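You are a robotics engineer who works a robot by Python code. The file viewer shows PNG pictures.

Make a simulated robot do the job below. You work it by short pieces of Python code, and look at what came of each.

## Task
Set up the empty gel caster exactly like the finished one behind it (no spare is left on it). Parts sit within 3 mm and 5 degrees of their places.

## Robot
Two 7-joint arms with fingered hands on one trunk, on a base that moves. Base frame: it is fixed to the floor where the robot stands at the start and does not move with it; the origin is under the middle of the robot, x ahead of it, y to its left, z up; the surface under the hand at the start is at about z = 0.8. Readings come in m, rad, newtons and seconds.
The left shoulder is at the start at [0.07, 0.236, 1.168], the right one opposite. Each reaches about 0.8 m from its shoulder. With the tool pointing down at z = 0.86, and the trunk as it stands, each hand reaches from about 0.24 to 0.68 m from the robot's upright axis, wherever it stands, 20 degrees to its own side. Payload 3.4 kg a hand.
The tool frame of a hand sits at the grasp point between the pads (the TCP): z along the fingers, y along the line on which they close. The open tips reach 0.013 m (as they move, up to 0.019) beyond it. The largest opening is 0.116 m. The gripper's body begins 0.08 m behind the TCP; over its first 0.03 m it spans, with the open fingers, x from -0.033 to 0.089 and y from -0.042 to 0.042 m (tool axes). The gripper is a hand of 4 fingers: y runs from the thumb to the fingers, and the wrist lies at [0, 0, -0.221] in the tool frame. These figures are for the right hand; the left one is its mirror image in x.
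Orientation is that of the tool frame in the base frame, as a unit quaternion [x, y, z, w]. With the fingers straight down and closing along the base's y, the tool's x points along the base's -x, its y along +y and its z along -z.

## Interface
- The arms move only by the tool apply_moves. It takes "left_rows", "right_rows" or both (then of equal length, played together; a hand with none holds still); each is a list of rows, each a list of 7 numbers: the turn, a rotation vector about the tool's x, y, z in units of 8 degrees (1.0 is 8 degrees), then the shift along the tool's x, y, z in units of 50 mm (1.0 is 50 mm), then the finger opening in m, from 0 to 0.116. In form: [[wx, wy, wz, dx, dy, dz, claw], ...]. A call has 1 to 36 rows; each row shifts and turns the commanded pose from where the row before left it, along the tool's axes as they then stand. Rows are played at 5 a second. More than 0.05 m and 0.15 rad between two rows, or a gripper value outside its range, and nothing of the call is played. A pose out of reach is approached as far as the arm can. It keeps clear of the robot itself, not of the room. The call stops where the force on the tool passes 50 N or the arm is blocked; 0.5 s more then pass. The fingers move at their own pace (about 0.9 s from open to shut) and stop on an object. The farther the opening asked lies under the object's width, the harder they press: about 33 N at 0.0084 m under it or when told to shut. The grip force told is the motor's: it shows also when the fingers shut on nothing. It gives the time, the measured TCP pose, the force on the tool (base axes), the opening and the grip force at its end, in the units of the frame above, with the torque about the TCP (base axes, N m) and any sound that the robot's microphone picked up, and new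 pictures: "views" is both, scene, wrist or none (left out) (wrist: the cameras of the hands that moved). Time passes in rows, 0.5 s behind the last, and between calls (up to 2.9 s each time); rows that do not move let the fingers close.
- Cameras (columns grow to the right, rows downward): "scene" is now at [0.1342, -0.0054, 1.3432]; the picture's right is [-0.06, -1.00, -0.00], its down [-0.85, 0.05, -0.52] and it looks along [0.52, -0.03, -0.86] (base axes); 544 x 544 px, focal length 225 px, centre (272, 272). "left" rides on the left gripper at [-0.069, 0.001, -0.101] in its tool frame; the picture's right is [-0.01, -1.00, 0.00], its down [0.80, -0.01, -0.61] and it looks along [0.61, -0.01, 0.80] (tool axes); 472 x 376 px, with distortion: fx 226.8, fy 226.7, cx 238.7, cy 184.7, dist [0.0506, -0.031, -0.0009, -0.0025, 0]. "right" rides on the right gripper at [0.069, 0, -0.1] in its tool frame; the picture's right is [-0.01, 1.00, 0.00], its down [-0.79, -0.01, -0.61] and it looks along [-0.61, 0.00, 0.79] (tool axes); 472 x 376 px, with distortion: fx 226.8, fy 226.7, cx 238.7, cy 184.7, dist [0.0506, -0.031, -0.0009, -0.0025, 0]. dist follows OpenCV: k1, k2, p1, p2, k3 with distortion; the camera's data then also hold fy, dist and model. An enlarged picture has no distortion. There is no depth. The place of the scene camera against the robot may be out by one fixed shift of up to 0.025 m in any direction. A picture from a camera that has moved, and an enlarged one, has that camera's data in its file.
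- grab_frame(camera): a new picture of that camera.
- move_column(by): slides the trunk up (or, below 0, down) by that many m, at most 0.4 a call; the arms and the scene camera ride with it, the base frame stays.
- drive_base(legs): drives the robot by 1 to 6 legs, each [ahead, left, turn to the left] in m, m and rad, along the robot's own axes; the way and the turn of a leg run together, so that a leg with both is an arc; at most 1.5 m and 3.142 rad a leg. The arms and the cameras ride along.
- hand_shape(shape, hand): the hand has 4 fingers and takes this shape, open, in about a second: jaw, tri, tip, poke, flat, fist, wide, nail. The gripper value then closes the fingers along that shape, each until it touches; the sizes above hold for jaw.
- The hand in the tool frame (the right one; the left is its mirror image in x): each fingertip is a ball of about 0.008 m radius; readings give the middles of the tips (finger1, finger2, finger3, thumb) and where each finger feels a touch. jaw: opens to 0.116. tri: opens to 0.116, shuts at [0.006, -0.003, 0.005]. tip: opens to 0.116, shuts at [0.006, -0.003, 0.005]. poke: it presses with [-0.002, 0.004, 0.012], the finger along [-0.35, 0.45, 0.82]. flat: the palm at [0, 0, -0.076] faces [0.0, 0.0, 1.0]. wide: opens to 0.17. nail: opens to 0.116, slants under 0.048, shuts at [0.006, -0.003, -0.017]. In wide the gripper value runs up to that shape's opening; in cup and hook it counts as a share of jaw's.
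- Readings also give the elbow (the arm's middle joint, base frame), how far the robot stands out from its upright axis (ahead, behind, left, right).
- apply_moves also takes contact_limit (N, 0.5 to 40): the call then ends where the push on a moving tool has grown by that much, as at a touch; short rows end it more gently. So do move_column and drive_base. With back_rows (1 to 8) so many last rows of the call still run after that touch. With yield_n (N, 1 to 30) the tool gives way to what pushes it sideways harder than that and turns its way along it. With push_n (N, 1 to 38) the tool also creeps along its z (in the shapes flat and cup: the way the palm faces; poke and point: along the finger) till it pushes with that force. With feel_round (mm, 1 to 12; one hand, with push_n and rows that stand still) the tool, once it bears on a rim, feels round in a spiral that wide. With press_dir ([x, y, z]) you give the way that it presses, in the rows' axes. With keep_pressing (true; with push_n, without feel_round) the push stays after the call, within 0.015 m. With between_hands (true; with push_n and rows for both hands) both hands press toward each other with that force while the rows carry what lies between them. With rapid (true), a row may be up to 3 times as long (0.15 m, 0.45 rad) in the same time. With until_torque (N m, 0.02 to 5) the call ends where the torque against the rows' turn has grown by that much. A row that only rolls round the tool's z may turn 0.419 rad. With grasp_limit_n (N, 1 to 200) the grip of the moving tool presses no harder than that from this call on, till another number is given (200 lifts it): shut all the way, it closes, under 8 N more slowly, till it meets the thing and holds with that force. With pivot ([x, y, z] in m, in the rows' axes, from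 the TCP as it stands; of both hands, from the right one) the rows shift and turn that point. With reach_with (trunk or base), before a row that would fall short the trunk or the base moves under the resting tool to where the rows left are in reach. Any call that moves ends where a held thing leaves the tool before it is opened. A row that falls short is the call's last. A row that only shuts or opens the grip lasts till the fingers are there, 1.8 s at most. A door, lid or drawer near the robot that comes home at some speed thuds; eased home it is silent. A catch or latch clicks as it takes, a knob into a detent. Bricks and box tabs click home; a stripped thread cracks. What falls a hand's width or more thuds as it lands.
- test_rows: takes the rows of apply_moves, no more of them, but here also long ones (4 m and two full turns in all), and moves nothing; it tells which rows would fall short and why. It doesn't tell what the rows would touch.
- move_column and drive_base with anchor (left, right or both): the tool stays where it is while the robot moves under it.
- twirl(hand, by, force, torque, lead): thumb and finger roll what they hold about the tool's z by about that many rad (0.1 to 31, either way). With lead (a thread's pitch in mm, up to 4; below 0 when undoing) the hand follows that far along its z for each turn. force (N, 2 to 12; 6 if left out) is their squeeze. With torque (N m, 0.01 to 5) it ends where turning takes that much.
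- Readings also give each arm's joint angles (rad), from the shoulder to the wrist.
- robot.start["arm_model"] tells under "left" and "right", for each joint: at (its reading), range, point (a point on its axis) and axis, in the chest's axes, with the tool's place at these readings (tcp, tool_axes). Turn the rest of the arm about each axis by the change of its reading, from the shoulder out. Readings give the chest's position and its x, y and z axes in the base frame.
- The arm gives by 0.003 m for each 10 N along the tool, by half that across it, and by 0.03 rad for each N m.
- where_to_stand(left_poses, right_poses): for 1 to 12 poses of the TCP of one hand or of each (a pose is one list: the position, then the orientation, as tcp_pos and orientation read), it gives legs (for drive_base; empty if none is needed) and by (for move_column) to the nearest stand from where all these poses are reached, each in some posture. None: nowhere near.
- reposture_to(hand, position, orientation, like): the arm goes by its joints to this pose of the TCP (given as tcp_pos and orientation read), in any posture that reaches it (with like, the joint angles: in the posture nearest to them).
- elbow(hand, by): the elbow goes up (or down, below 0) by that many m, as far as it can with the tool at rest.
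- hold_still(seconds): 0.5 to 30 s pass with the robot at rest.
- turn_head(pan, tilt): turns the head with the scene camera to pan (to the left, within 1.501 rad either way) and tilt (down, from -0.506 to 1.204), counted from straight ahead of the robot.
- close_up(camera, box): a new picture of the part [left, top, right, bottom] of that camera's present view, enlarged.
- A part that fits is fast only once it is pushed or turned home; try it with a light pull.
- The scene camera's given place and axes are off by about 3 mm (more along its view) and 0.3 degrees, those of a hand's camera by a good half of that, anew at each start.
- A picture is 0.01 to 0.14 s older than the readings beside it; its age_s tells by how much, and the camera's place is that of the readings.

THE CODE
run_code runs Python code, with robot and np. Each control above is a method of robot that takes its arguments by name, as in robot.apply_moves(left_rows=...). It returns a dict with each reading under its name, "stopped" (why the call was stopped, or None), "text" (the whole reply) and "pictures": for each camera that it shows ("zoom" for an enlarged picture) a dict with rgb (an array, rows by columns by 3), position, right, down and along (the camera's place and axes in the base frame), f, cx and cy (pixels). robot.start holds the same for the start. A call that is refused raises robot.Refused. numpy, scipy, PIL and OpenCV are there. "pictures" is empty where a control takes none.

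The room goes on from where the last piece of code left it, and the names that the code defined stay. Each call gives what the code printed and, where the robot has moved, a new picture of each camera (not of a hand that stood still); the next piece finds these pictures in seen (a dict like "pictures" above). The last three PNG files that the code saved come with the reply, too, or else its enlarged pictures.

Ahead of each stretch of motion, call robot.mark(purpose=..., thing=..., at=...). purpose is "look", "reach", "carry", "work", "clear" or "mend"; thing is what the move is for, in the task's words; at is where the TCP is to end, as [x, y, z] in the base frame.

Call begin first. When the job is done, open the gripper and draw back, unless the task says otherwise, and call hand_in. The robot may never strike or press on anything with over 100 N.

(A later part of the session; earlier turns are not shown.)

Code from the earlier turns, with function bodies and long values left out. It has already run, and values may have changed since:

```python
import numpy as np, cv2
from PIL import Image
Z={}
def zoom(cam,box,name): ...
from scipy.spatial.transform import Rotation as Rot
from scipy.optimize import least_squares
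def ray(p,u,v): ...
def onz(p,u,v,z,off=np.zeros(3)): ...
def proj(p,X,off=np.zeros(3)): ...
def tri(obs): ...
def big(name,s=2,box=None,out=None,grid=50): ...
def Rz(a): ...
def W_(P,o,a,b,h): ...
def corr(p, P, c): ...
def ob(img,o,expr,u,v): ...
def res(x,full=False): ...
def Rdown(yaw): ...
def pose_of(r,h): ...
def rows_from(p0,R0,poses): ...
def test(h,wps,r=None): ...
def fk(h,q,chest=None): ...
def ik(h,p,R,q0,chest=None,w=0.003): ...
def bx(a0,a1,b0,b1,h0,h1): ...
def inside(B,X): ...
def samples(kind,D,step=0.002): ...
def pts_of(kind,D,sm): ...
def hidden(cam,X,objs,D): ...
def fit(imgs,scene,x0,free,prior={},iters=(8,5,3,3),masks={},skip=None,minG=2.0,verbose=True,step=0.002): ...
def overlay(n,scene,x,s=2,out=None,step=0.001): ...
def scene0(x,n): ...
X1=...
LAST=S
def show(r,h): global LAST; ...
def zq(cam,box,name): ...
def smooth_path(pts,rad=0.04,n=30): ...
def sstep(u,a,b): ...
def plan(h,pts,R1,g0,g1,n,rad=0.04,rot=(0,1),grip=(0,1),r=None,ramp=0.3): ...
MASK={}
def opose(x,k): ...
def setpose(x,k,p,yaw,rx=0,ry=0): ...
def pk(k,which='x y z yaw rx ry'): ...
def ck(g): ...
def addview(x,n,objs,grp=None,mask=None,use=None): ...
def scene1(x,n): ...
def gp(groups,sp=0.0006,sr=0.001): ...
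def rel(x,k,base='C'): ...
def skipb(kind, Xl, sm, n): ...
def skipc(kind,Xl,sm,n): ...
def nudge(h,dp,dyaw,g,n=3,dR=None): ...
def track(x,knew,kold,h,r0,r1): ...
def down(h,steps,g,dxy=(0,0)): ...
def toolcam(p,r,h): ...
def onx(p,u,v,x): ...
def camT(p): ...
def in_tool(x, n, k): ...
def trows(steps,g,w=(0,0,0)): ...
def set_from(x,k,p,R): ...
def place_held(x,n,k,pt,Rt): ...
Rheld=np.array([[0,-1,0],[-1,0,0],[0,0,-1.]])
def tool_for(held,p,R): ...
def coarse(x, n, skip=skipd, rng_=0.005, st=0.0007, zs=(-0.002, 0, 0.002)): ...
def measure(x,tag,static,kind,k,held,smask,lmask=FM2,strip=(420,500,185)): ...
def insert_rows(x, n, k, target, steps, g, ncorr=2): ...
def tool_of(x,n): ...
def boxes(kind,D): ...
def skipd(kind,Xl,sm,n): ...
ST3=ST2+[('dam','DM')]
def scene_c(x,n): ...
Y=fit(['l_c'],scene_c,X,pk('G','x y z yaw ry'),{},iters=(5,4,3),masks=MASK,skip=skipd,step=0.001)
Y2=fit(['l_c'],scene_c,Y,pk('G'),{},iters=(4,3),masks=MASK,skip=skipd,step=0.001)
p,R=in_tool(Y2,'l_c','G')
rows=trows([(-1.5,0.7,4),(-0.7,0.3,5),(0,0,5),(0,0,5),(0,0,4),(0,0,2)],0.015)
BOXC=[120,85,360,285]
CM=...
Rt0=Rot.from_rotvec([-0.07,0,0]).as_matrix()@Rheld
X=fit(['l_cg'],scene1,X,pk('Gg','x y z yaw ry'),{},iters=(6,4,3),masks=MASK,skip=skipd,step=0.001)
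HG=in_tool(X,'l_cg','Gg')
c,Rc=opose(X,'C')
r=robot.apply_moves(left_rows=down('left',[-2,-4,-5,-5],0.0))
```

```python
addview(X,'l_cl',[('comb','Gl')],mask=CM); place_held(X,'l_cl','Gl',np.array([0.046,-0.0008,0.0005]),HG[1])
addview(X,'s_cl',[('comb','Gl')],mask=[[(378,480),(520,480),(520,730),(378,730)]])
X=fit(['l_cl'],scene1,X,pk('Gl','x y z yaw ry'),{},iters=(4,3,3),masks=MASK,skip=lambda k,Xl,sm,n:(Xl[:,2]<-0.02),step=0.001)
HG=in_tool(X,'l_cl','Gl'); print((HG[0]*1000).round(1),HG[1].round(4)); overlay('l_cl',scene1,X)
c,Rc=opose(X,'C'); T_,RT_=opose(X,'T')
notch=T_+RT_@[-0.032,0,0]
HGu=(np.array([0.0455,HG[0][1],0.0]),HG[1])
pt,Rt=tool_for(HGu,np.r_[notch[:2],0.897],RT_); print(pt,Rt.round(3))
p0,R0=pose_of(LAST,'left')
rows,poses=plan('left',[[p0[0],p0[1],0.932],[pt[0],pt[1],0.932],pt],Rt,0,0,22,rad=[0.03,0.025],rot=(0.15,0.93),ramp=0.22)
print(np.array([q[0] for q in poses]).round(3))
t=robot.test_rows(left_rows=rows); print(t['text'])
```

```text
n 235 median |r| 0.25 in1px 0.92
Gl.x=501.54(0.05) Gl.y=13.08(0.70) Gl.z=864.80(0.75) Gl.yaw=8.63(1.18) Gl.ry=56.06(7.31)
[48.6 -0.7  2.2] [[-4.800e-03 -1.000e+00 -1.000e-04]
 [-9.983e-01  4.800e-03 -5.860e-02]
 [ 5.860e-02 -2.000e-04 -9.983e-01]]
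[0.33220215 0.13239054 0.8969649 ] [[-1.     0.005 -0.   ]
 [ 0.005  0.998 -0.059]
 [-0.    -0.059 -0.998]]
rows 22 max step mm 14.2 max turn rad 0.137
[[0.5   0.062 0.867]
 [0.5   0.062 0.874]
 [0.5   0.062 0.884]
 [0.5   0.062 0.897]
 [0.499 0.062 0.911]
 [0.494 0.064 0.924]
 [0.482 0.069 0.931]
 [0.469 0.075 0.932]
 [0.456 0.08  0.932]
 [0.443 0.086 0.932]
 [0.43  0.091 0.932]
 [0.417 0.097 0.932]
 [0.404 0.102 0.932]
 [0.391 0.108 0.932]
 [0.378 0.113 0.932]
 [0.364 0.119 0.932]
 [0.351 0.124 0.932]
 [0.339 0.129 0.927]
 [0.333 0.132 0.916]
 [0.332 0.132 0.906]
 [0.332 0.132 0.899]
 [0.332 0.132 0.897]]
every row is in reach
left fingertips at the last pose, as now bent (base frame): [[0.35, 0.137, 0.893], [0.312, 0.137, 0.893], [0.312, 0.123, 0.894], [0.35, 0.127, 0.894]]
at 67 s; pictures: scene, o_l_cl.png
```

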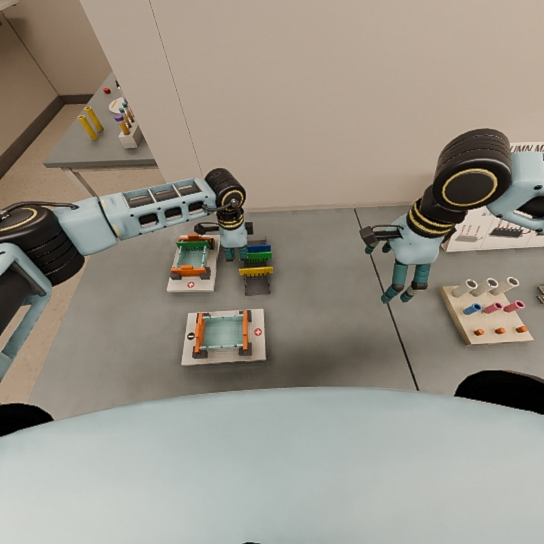

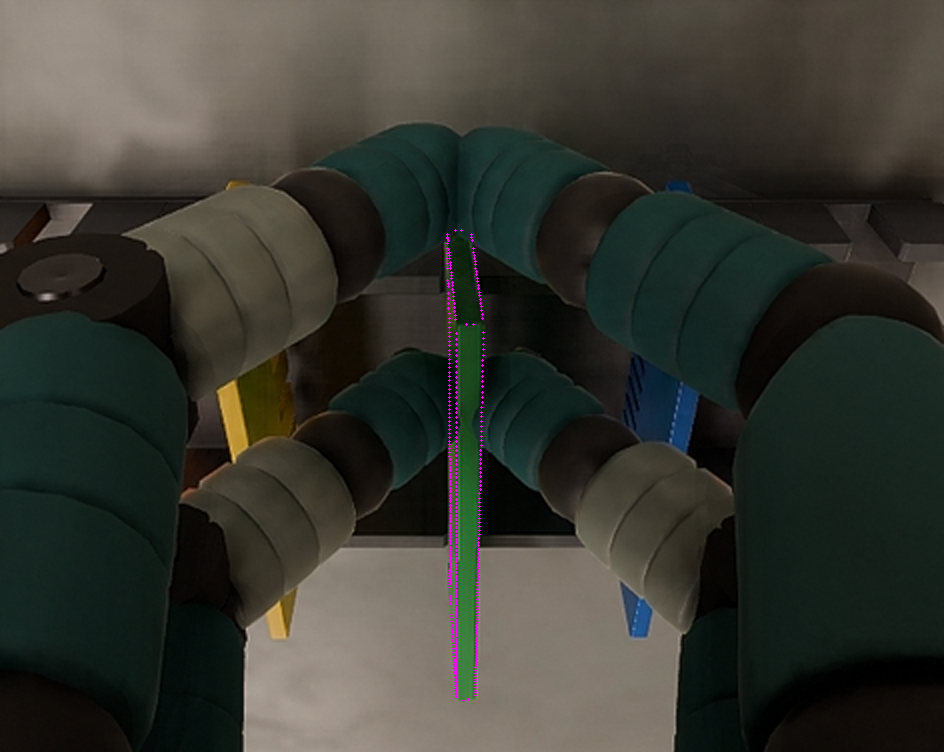

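```python
HGu=(np.array([0.0467,-0.0007,0.001]),Rot.from_rotvec([-0.068,0,0]).as_matrix()@Rot.from_rotvec([0,0,-0.0048]).as_matrix()@Rheld); print(HGu[1].round(4))
pt,Rt=tool_for(HGu,np.r_[notch[:2],0.898],RT_); print(pt)
rows,poses=plan('left',[[p0[0],p0[1],0.932],[pt[0],pt[1],0.932],pt],Rt,0,0,22,rad=[0.03,0.025],rot=(0.15,0.93),ramp=0.22)
t=robot.test_rows(left_rows=rows); print(t['text'])
if 'every row is in reach' in t['text'] and HGu[1][1,2]<0:
    robot.mark(purpose='carry',thing='green comb',at=[float(pt[0]),float(pt[1]),0.872])
    r=robot.apply_moves(left_rows=rows); show(r,'left')
    zq('left',[90,45,390,285],'l_r1'); zq('scene',[170,285,270,385],'s_r1'); big('l_r1'); big('s_r1')
```

```text
[[-4.800e-03 -1.000e+00  0.000e+00]
 [-9.977e-01  4.800e-03 -6.790e-02]
 [ 6.790e-02 -3.000e-04 -9.977e-01]]
[0.33340266 0.13249374 0.89895013]
rows 22 max step mm 14.1 max turn rad 0.137
every row is in reach
left fingertips at the last pose, as now bent (base frame): [[0.352, 0.138, 0.895], [0.314, 0.138, 0.895], [0.314, 0.124, 0.896], [0.352, 0.128, 0.896]]
stopped: None | t 72.1 
 pos [0.3317 0.1341 0.8987] yaw 89.89 z-axis [-1.000e-04 -6.800e-02 -9.977e-01]
  left_ft_force [-0.3, -0.2, 0.1]
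  left_ft_torque [-0.02, -0.01, 0.01]
  left_finger_gap 0.0006
  left_finger_force 20.1
  left_shape jaw
  left_fingertips [[-0.0187, 0.0047, 0.004], [0.019, 0.0052, 0.0042], [0.0197, -0.0088, 0.0037], [-0.0188, -0.0043, 0.0024]]
  left_touch [None, [0.0195, 0.0, 0.0043], [0.0189, -0.0035, 0.0035], None]
  left_joint angles [1.326, 0.934, -1.693, 2.292, -1.883, 1.363, -0.187]
  left_elbow [0.2511, 0.437, 1.1737]
  left joints allow a turn about the tool's z of [2.793, -3.316]
  robot x, y, heading [-0.0009, 0.0036, 0.002]
  chest position [0.0032, -0.0002, 1.2193]
at 72 s; pictures: scene, left, b_l_r1.png, b_s_r1.png
```

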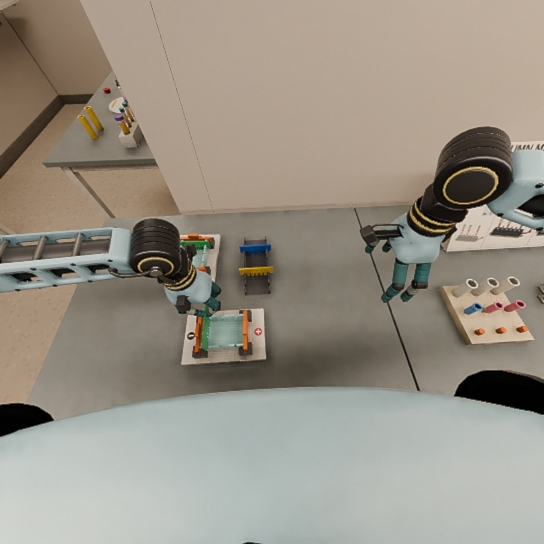

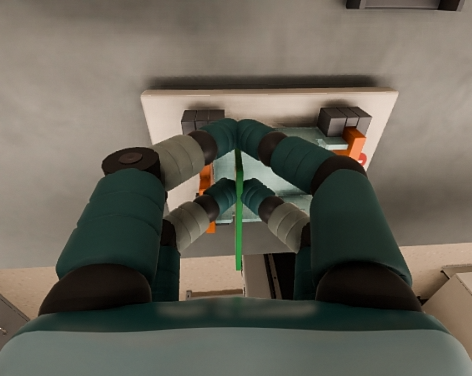

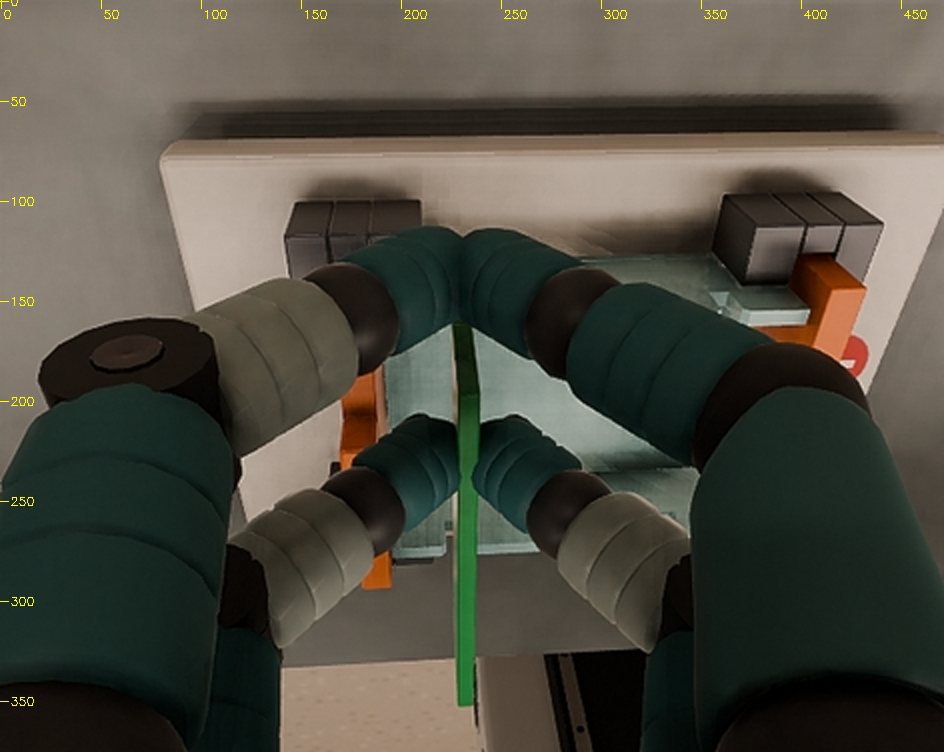

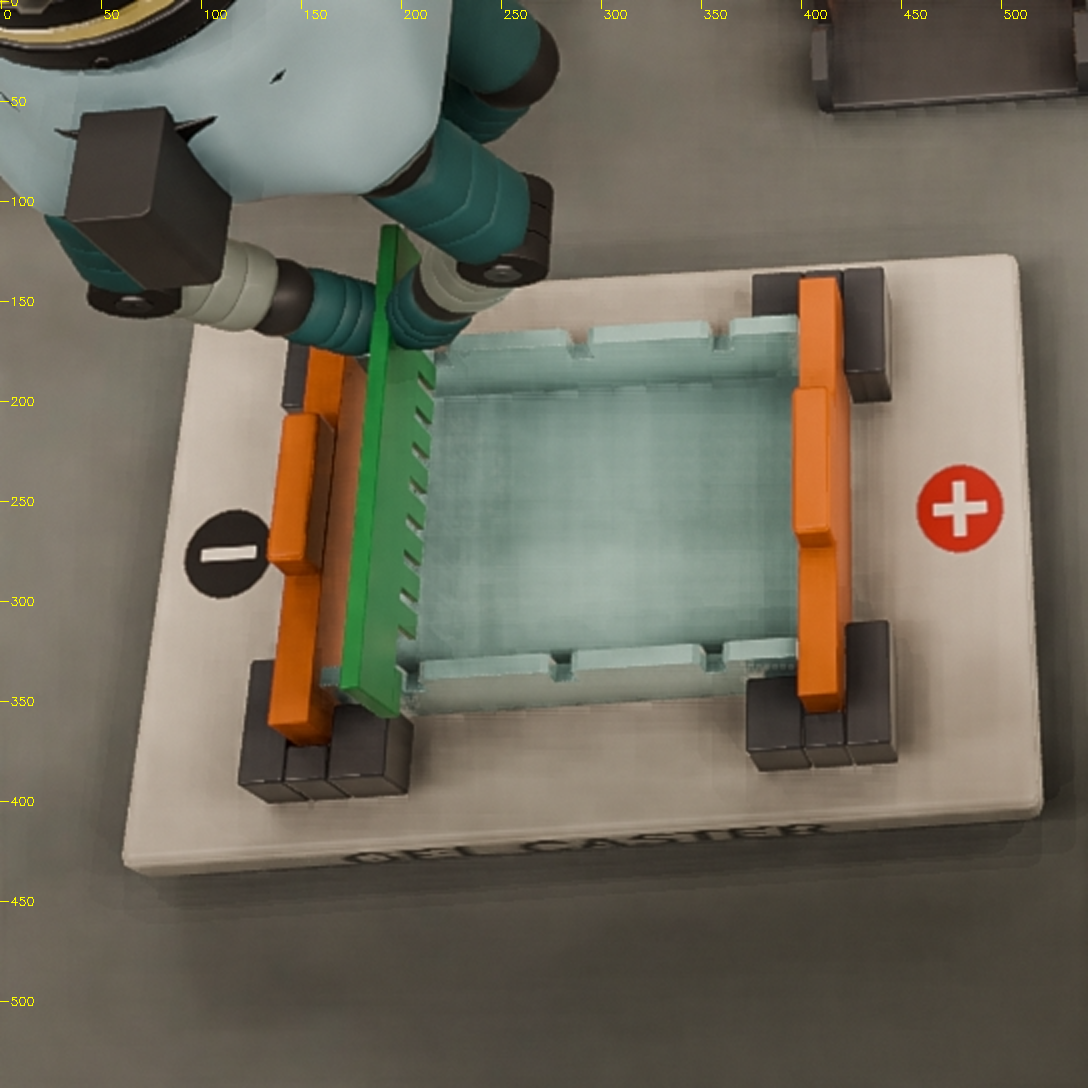

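```python
X['DP.z']=X['T.z']; X['DM.z']=X['T.z']; X['DP.x']=0.2858; X['DP.rx']=0.003
LM=[[(0,420),(30,330),(190,300),(290,255),(420,215),(520,215),(640,270),(830,345),(944,520),(944,752),(640,752),(640,640),(530,545),(482,500),(484,412),(540,410),(700,480),(690,450),(530,360),(472,330),(448,330),(380,380),(240,470),(250,520),(380,420),(452,410),(452,500),(400,540),(290,650),(290,752),(0,752)]]
SM_=[[(0,0),(570,0),(560,290),(480,330),(440,358),(388,350),(388,300),(410,262),(420,235),(378,215),(368,290),(368,360),(180,330),(0,330)]]
def skipd(kind,Xl,sm,n):
    if kind=='comb': return (Xl[:,2]<-0.02)&((np.abs(Xl[:,1])<0.04)|(n[0]=='l'))
    if kind=='dam': return (Xl[:,2]<0.003)
    return skipc(kind,Xl,sm,n)
X=measure(X,'r1',ST3,'comb','Gh',HGu,SM_,LM,(448,484,320))
print('comb in tray',[(a*1000).round(2) for a in rel(X,'Gh','T')]); print(in_tool(X,'l_r1','Gh'))
```

```text
l_r1 coarse [ 0.0006 -0.0008  0.    ] 4.75
hand cam only [array([-31.9,  -3.7,  74.4]), array([ -6.3, -24.1,  -0.5])]
s_r1 coarse [-0.0001 -0.0001  0.    ] 4.6
n 2253 median |r| 0.21 in1px 0.91
l_r1_x=0.80(0.32) l_r1_y=-0.97(0.38) l_r1_z=-0.56(0.14) l_r1_rx=-1.84(1.93) l_r1_ry=0.55(1.48) l_r1_rz=-0.98(0.75) s_r1_x=1.58(0.52) s_r1_y=0.11(0.65) s_r1_z=0.28(0.26) s_r1_rx=-0.43(1.11) s_r1_ry=-2.31(0.89) s_r1_rz=1.06(0.55) Gh.x=283.44(0.20) Gh.y=132.04(0.10) Gh.z=898.36(0.38) Gh.yaw=-1570.92(1.60) Gh.rx=-25.67(8.81) Gh.ry=-22.89(7.33)
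in caster (mm, mrad) [array([-32.  ,  -2.72,  76.42]), array([ 22.9 , -25.67,   0.35])]
comb in tray [array([-32.08,  -3.26,  73.57]), array([ 22.89, -25.67,   0.15])]
(array([ 0.04934061, -0.0005159 ,  0.00218871]), array([[-0.00398559, -0.99973004,  0.0228901 ],
       [-0.99910092,  0.00301484, -0.04228779],
       [ 0.04220737, -0.02303806, -0.99884322]]))
at 72 s; pictures: o_l_r1.png, o_s_r1.png
```

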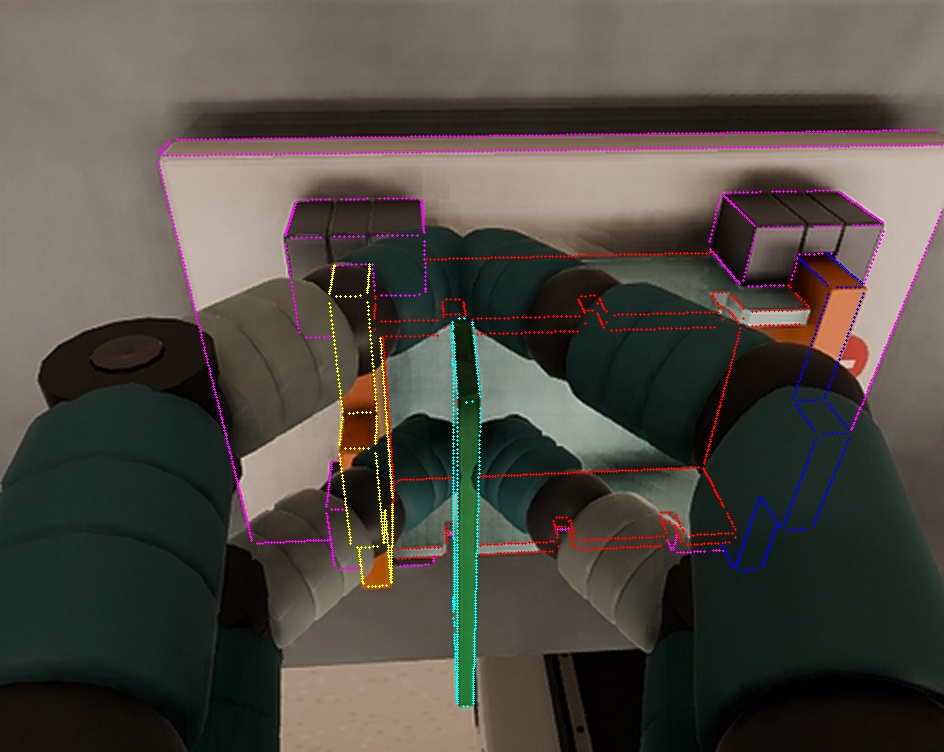

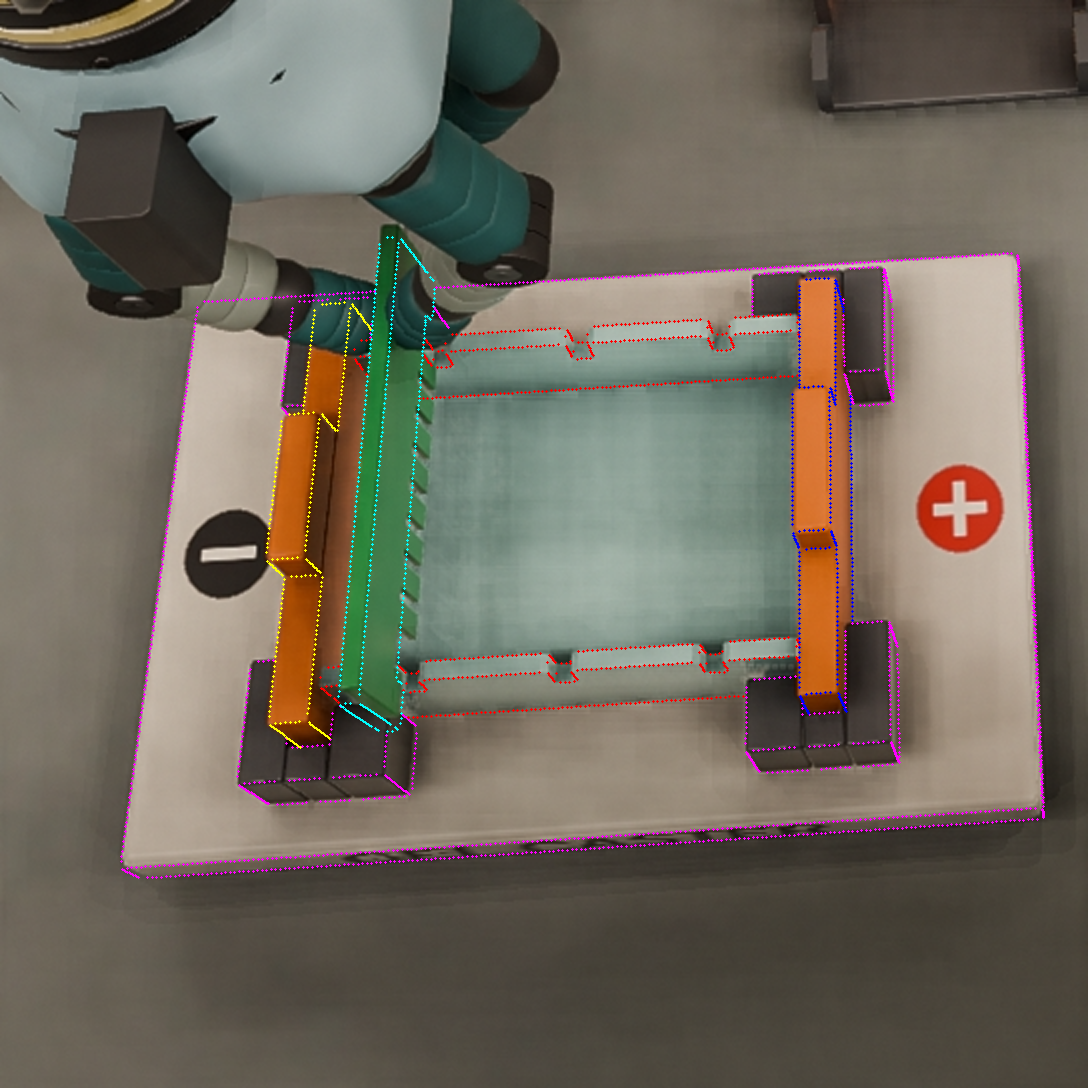

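```python
Y=dict(X); Y['Gh.x']+=0.0032; Y['Gh.z']+=0.0005; Y['Gh.ry']=0.0; Y['Gh.rx']=-0.01
MASK['s_r1']=[[(a/2,b/2) for a,b in [(0,0),(570,0),(560,290),(480,330),(440,358),(388,350),(388,300),(410,262),(420,225),(410,205),(372,205),(368,290),(368,360),(180,330),(0,330)]]]
Y=fit(['l_r1','s_r1'],scene1,Y,ck('l_r1')+ck('s_r1')+pk('Gh'),gp(['l_r1','s_r1'],0.003,0.003),iters=(3,3,2.5),masks=MASK,skip=skipd,step=0.0008,minG=1.5)
print('comb in tray',[(a*1000).round(2) for a in rel(Y,'Gh','T')]); print(in_tool(Y,'l_r1','Gh'))
overlay('l_r1',scene1,Y); overlay('s_r1',scene1,Y,s=3,out='tmp.png'); Image.open('tmp.png').crop((330,300,900,1230)).save('o_s_r1.png'); import os; os.remove('tmp.png')
```

```text
n 4332 median |r| 0.22 in1px 0.92
l_r1_x=0.72(0.24) l_r1_y=-1.14(0.30) l_r1_z=-0.56(0.11) l_r1_rx=-2.75(1.56) l_r1_ry=0.95(1.11) l_r1_rz=-0.97(0.57) s_r1_x=1.65(0.40) s_r1_y=0.20(0.49) s_r1_z=0.26(0.20) s_r1_rx=-0.29(0.84) s_r1_ry=-2.41(0.68) s_r1_rz=1.19(0.41) Gh.x=286.38(0.14) Gh.y=132.07(0.08) Gh.z=898.34(0.30) Gh.yaw=-1568.97(1.11) Gh.rx=-12.68(5.48) Gh.ry=-18.22(5.17)
comb in tray [array([-32.11,  -0.32,  73.55]), array([ 18.21, -12.7 ,   2.1 ])]
(array([ 0.04644741, -0.00049534,  0.00220473]), array([[-0.00593151, -0.99980031,  0.01908308],
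       [-0.99844258,  0.00486267, -0.05557664],
       [ 0.05547275, -0.01938302, -0.99827204]]))
at 72 s; pictures: o_l_r1.png, o_s_r1.png
```

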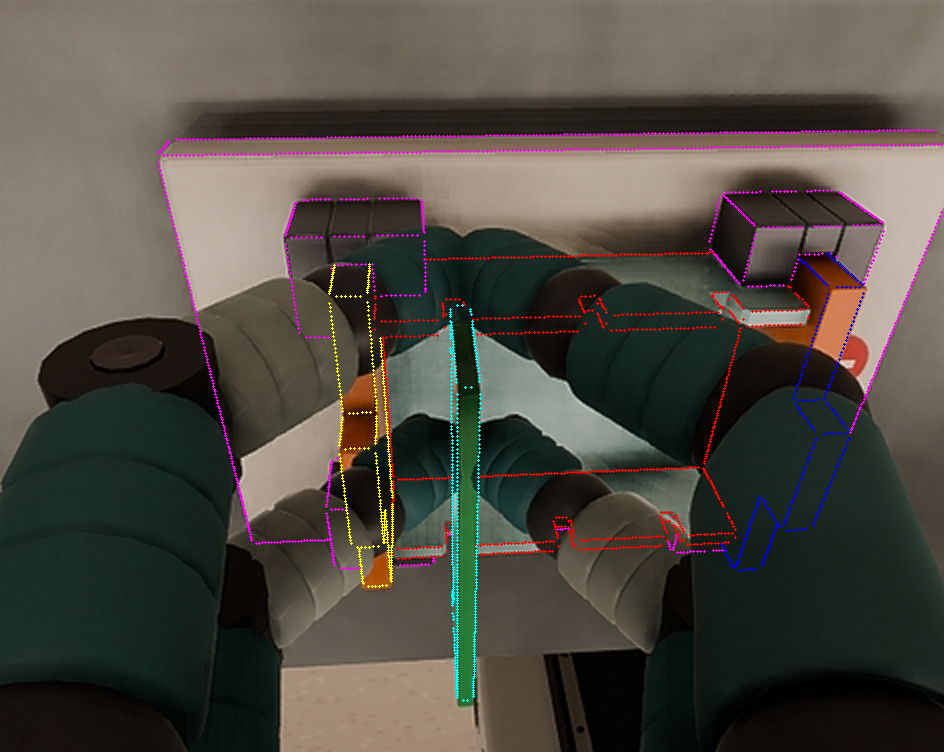

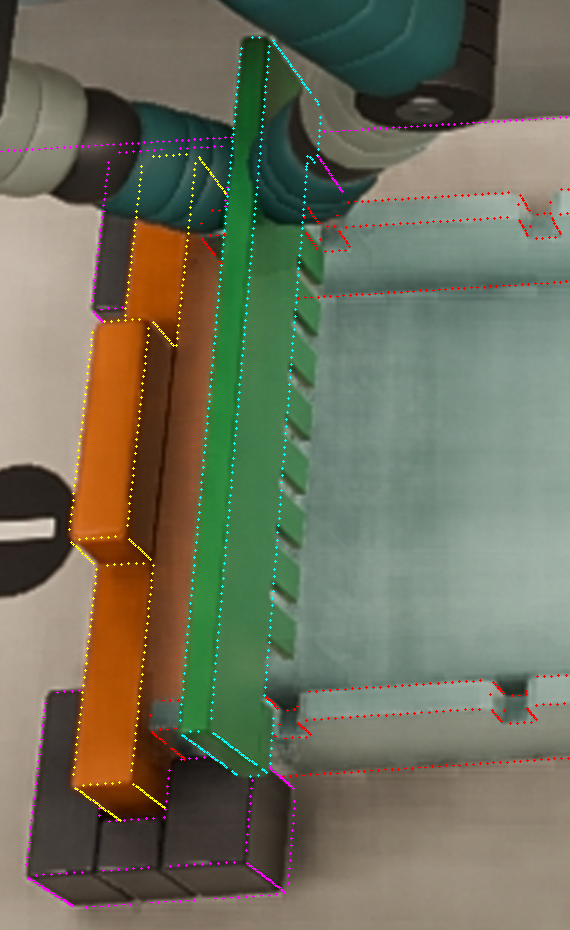

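```python
zq('left',[205,145,275,201],'l_e1'); zq('left',[205,225,275,281],'l_e2'); zq('scene',[190,300,220,330],'s_e1'); zq('scene',[188,333,218,363],'s_e2')
def gam(a): return (255*(a/255.)**0.6).astype(np.uint8)
Image.fromarray(np.hstack([gam(Z['l_e1']['rgb']),gam(Z['l_e2']['rgb'])])).save('le.png')
Image.fromarray(np.hstack([Z['s_e1']['rgb'],Z['s_e2']['rgb']])).save('se.png')
for n in('l_r1','l_e1','l_e2','s_r1','s_e1','s_e2'): print(n,Z[n]['position'],Z[n]['along'])
```

```text
l_r1 [0.4004 0.1408 0.9992] [-0.6063 -0.0568 -0.7932]
l_e1 [0.4004 0.1408 0.9992] [-0.6063 -0.0568 -0.7932]
l_e2 [0.4004 0.1408 0.9992] [-0.6063 -0.0568 -0.7932]
s_r1 [ 0.1338 -0.0055  1.3948] [ 0.5159 -0.0313 -0.856 ]
s_e1 [ 0.1338 -0.0055  1.3948] [ 0.5159 -0.0313 -0.856 ]
s_e2 [ 0.1338 -0.0055  1.3948] [ 0.5159 -0.0313 -0.856 ]
at 72 s; pictures: le.png, se.png
```

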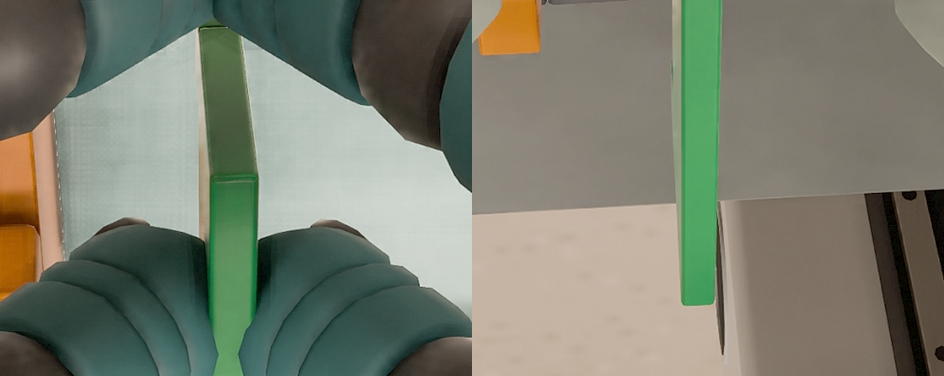

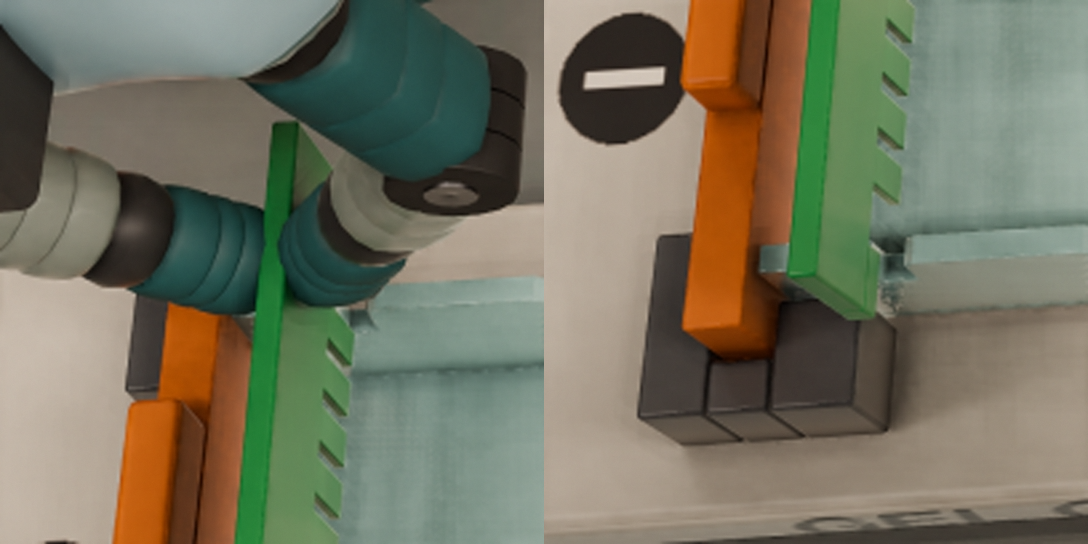

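```python
def cm(n,g,x): return corr(corr(Z[n],x,n[0]),x,g)
T_,RT_=opose(Y,'T')
A,e=tri([(cm('l_e1','l_r1',Y),235,177),(cm('s_e1','s_r1',Y),285,122)]); print(((A-T_)@RT_*1000).round(2),e)
B,e=tri([(cm('l_e2','l_r1',Y),698-472,305.5),(cm('s_e2','s_r1',Y),801-544,276)]); print(((B-T_)@RT_*1000).round(2),e, np.linalg.norm(A-B))
pts=[('l_e1','l_r1',(0,.048,0),(235,177)),('l_e1','l_r1',(0,.048,-.0236),(221,27)),('s_e1','s_r1',(0,.048,0),(285,122)),('l_e2','l_r1',(0,-.048,0),(226,305.5)),('s_e2','s_r1',(0,-.048,0),(257,276)),('s_e2','s_r1',(0,-.048,-.0287),(855-544,320))]
def f(v):
    y=dict(Y); y.update(zip(pk('Gh'),v)); p,R=opose(y,'Gh')
    return np.concatenate([(proj(cm(n,g,y),p+R@np.array(q))[0]-uv)*(1 if n[0]=='s' else 0.5) for n,g,q,uv in pts])
so=least_squares(f,[Y[k] for k in pk('Gh')],x_scale=1e-3); Y3=dict(Y); Y3.update(zip(pk('Gh'),so.x)); print(so.fun.round(1))
print('comb in tray',[(a*1000).round(2) for a in rel(Y3,'Gh','T')]); print(in_tool(Y3,'l_r1','Gh'))
```

```text
[-32.15  47.21  75.71] [0.0001 0.0001]
[-31.98 -48.75  74.06] [0.0002 0.0002] 0.0959719103573042
[ 1.1 -0.3 -1.6  0.4  0.3 -0.2  1.1 -0.4 -1.5  0.3  1.  -0.1]
comb in tray [array([-31.99,  -0.75,  74.9 ]), array([17.39, -0.34,  0.88])]
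(array([ 0.0468782 , -0.00070641,  0.00086044]), array([[-0.00483025, -0.99982273,  0.0181984 ],
       [-0.99768572,  0.00358404, -0.06789969],
       [ 0.06782243, -0.01848425, -0.99752617]]))
at 72 s; pictures: none, as the robot has not moved
```

```python
X=Y3; HGh=in_tool(X,'l_r1','Gh'); tl,tw_=rel(X,'T')
rows=insert_rows(X,'l_r1','Gh',(tl[0]-0.032,tl[1],tw_[2]),[3,3,3,3,2.5,2.5,2.5,2.5,2]+[1.2]*7,0.0)
print(np.round(rows[:3],3))
r=robot.apply_moves(left_rows=rows,contact_limit=3); show(r,'left')
zq('left',[90,45,390,285],'l_r2'); zq('scene',[170,285,270,385],'s_r2')
SM2=[[(0,0),(600,0),(590,330),(510,375),(470,400),(415,395),(415,345),(440,300),(445,270),(405,255),(398,335),(398,405),(210,380),(0,380)]]
X=measure(X,'r2',ST3,'comb','Gs',HGh,SM2,LM,(448,484,320))
print('comb in tray',[(a*1000).round(2) for a in rel(X,'Gs','T')])
zq('scene',[192,333,222,363],'s_e2'); big('s_e2')
```

```text
[[-0.001  0.062 -0.001 -0.008  0.004  0.068  0.   ]
 [-0.001  0.062 -0.001 -0.008  0.004  0.068  0.   ]
 [ 0.     0.     0.    -0.001  0.004  0.06   0.   ]]
stopped: stopped in row 16 (left hand): the force on the tool changed by as much as was asked; the commanded pose now lies on the row's line, as far along as the tool got | t 75.8 
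 pos [0.3333 0.1333 0.8712] yaw 89.81 z-axis [-0.0201 -0.0679 -0.9975]
  left_ft_force [-0.6, 0.7, 2.0]
  left_ft_torque [0.02, 0.01, 0.03]
  left_finger_gap 0.0007
  left_finger_force 19.6
  left_shape jaw
  left_fingertips [[-0.0187, 0.0047, 0.004], [0.019, 0.0052, 0.0042], [0.0197, -0.0088, 0.0037], [-0.0188, -0.0043, 0.0024]]
  left_touch [None, [0.0194, -0.0003, 0.0043], [0.0188, -0.0042, 0.004], None]
  left_joint angles [1.271, 0.902, -1.726, 2.225, -1.93, 1.319, -0.206]
  left_elbow [0.2497, 0.4337, 1.1603]
  left joints allow a turn about the tool's z of [2.793, -3.316]
  robot x, y, heading [-0.0009, 0.0036, 0.002]
  chest position [0.003, -0.0001, 1.2192]
  stopped in row 16 (left hand) the force on the tool changed by as much as was asked; the commanded pose now lies on the row's line, as far along as the tool got
l_r2 coarse [-0.0001 -0.0001  0.    ] 4.1
hand cam only [array([-31.,  -4.,  45.]), array([-35.7,  -5.6,  -3.1])]
s_r2 coarse [-0.0001 -0.0001  0.    ] 4.64
n 2224 median |r| 0.27 in1px 0.88
l_r2_x=0.40(0.27) l_r2_y=-0.56(0.25) l_r2_z=1.03(0.12) l_r2_rx=-2.88(1.48) l_r2_ry=-0.83(1.48) l_r2_rz=-1.35(0.76) s_r2_x=1.42(0.54) s_r2_y=0.05(0.65) s_r2_z=0.28(0.27) s_r2_rx=-0.41(1.12) s_r2_ry=-2.01(0.92) s_r2_rz=0.77(0.56) Gs.x=282.31(0.36) Gs.y=131.36(0.07) Gs.z=870.41(0.32) Gs.yaw=-1573.62(1.65) Gs.rx=-16.40(9.63) Gs.ry=-4.77(8.60)
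in caster (mm, mrad) [array([-31.32,  -3.85,  48.47]), array([  4.8 , -16.39,  -2.35])]
comb in tray [array([-31.39,  -4.39,  45.62]), array([  4.8 , -16.39,  -2.55])]
at 76 s; pictures: scene, left, o_l_r2.png, o_s_r2.png, b_s_e2.png
```

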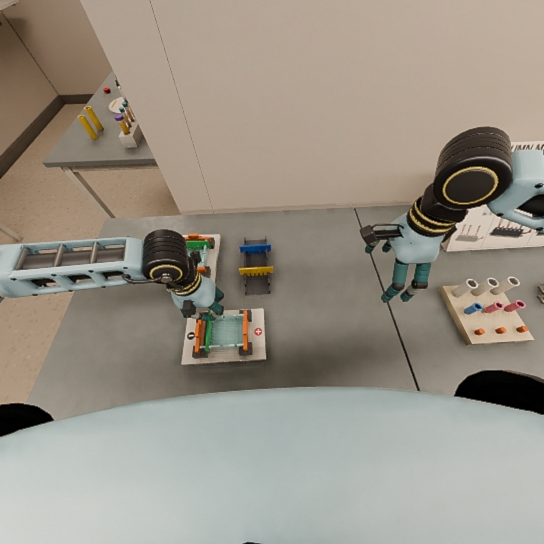

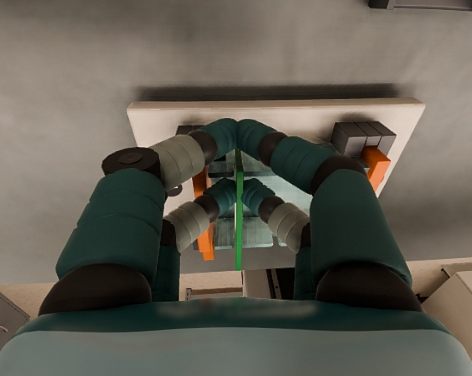

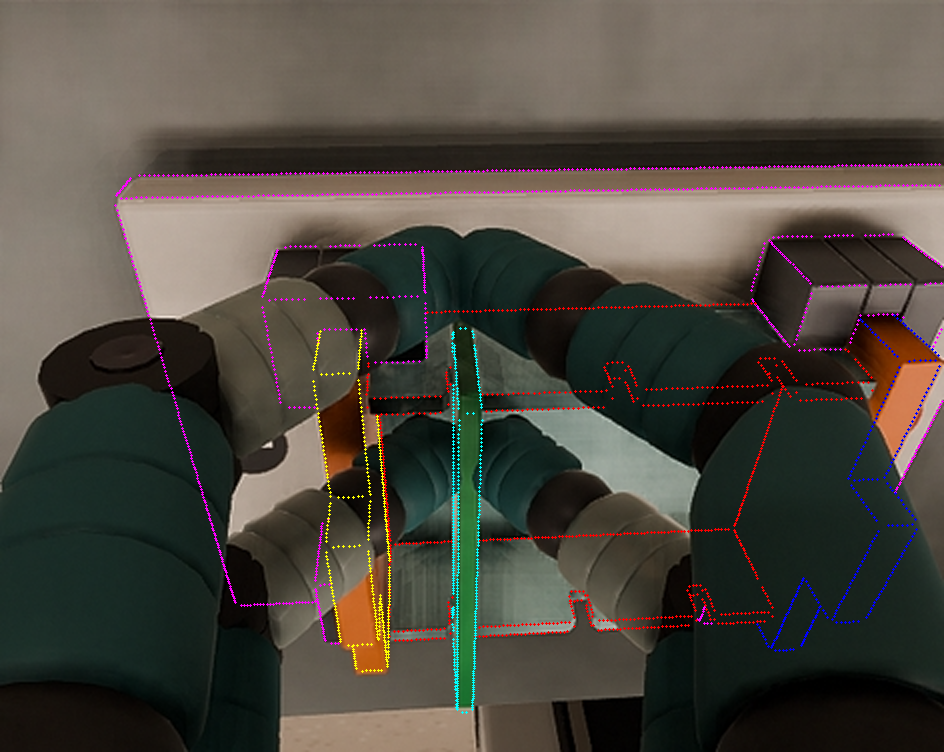

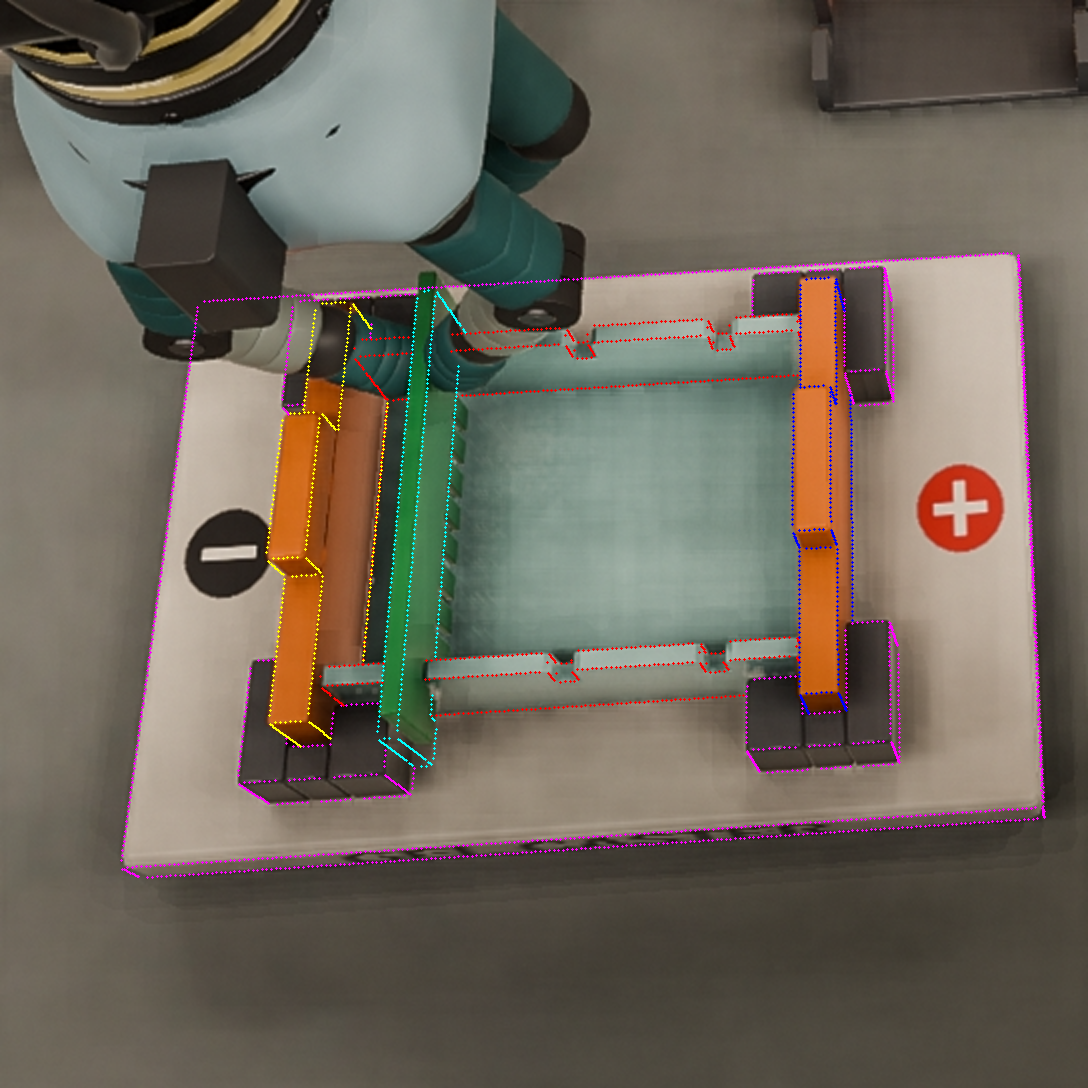

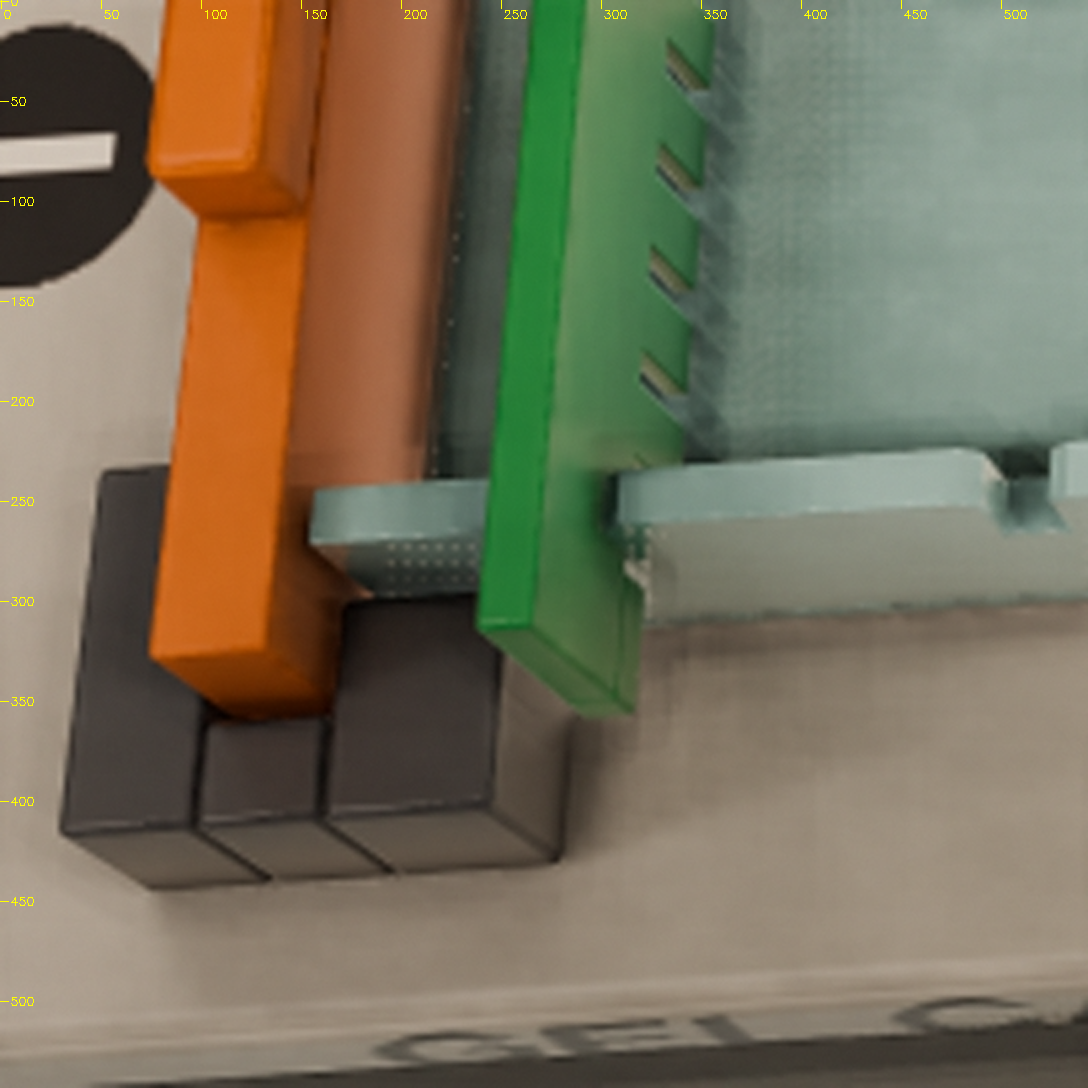

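```python
zq('left',[205,145,275,201],'l_e1'); zq('left',[205,225,275,281],'l_e2'); zq('scene',[192,300,222,330],'s_e1')
Image.fromarray(np.hstack([gam(Z['l_e1']['rgb']),gam(Z['l_e2']['rgb'])])).save('le.png')
Image.fromarray(np.hstack([Z['s_e1']['rgb'],Z['s_e2']['rgb']])).save('se.png')
```

```text
at 76 s; pictures: le.png, se.png
```

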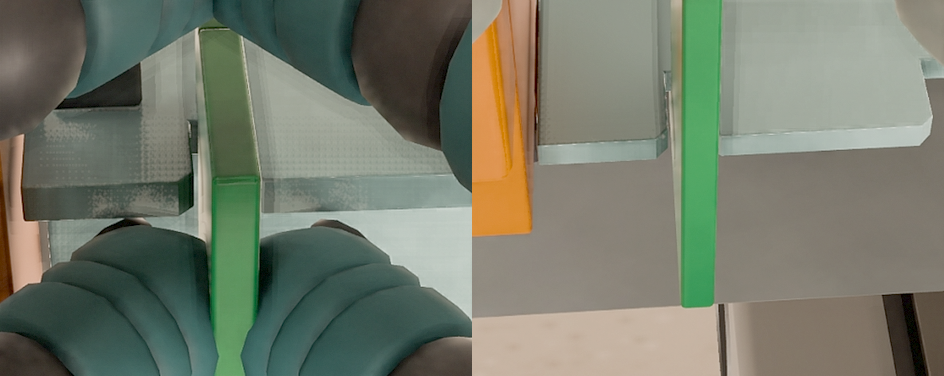

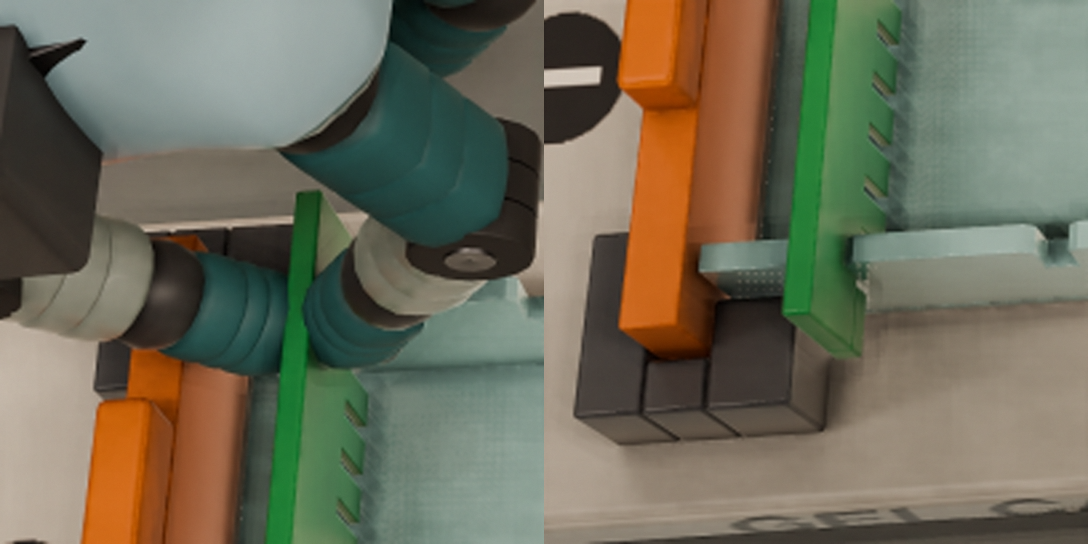

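```python
T_,RT_=opose(X,'T')
A,e=tri([(cm('l_e1','l_r2',X),236.5,178),(cm('s_e1','s_r2',X),309,191)]); print(((A-T_)@RT_*1000).round(2),e)
B,e=tri([(cm('l_e2','l_r2',X),697.5-472,307),(cm('s_e2','s_r2',X),796-544,314.5)]); print(((B-T_)@RT_*1000).round(2),e, np.linalg.norm(A-B))
print('finished comb top above its tray bottom ~',X1['fcH']*1000-2.4,'a',X1['fca']*1000)
```

```text
[-31.38  48.05  46.39] [0.0001 0.0001]
[-31.41 -47.93  46.53] [0.0002 0.0002] 0.0959848500395638
finished comb top above its tray bottom ~ 46.52792500296259 a -31.844574361334395
at 76 s; pictures: none, as the robot has not moved
```

```python
p0,R0=pose_of(LAST,'left')
home=[0.41,0.14,1.03]
robot.mark(purpose='clear',thing='green comb',at=home)
pre=[(p0,R0,0.007),(p0+[0,-0.0018,0.0005],R0,0.007),(p0+[0,-0.0018,0.004],R0,0.007),(p0+[0,-0.0018,0.011],R0,0.007),(p0+[0,-0.0018,0.022],R0,0.007)]
fake={'left_tcp_pos':pre[-1][0],'left_orientation':Rot.from_matrix(R0).as_quat()}
C_,s_=smooth_path([pre[-1][0],[p0[0],p0[1]-0.0018,0.95],home],0.04)
v=np.array([15,19,22,24,24,22,18,13,8,3.]); u=np.cumsum(v)/v.sum(); w=Rot.from_matrix(R0.T@Rdown(np.pi/2)).as_rotvec()
poses=pre+[(np.array([np.interp(a*s_[-1],s_,C_[:,k]) for k in range(3)]),R0@Rot.from_rotvec(w*a).as_matrix(),0.007+0.109*np.clip((a-0.2)/0.7,0,1)) for a in u]
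rows=rows_from(p0,R0,poses); print(np.array([np.r_[q[0],q[2]] for q in poses]).round(4))
t=robot.test_rows(left_rows=rows); print(t['text'])
if 'every row is in reach' in t['text']:
    r=robot.apply_moves(left_rows=rows); show(r,'left')
    zq('scene',[175,290,275,390],'s_end'); zq('left',[175,85,355,230],'l_end'); zq('scene',[155,215,285,305],'s_end2'); big('s_end'); big('l_end'); big('s_end2')
```

```text
[[0.3333 0.1333 0.8712 0.007 ]
 [0.3333 0.1315 0.8717 0.007 ]
 [0.3333 0.1315 0.8752 0.007 ]
 [0.3333 0.1315 0.8822 0.007 ]
 [0.3333 0.1315 0.8932 0.007 ]
 [0.3333 0.1315 0.9079 0.007 ]
 [0.3345 0.1316 0.9263 0.0074]
 [0.3401 0.1323 0.947  0.0278]
 [0.3514 0.1335 0.9675 0.05  ]
 [0.3669 0.1352 0.985  0.0723]
 [0.3817 0.1369 1.0005 0.0926]
 [0.3938 0.1382 1.0131 0.1093]
 [0.4026 0.1392 1.0223 0.116 ]
 [0.408  0.1398 1.0279 0.116 ]
 [0.41   0.14   1.03   0.116 ]]
every row is in reach
left fingertips at the last pose, as now bent (base frame): [[0.429, 0.145, 1.025], [0.391, 0.145, 1.025], [0.391, 0.131, 1.025], [0.429, 0.135, 1.026]]
stopped: None | t 79.6 
 pos [0.41   0.1406 1.0298] yaw 89.89 z-axis [-0.002 -0.006 -1.   ]
  left_ft_force [0.3, -0.6, 0.0]
  left_ft_torque [0.0, 0.0, 0.01]
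  left_finger_gap 0.1151
  left_finger_force 0.1
  left_shape jaw
  left_fingertips [[-0.0192, 0.0655, 0.0038], [0.0197, 0.0666, 0.0047], [0.019, -0.067, 0.0056], [-0.0194, -0.0659, 0.0045]]
  left_joint angles [1.557, 0.82, -1.454, 2.04, -1.529, 1.663, -0.351]
  left_elbow [0.2774, 0.4187, 1.2182]
  left joints allow a turn about the tool's z of [2.618, -3.316]
  robot x, y, heading [-0.0009, 0.0036, 0.002]
  chest position [0.0034, -0.0002, 1.2193]
at 80 s; pictures: scene, left, b_s_end.png, b_l_end.png, b_s_end2.png
```

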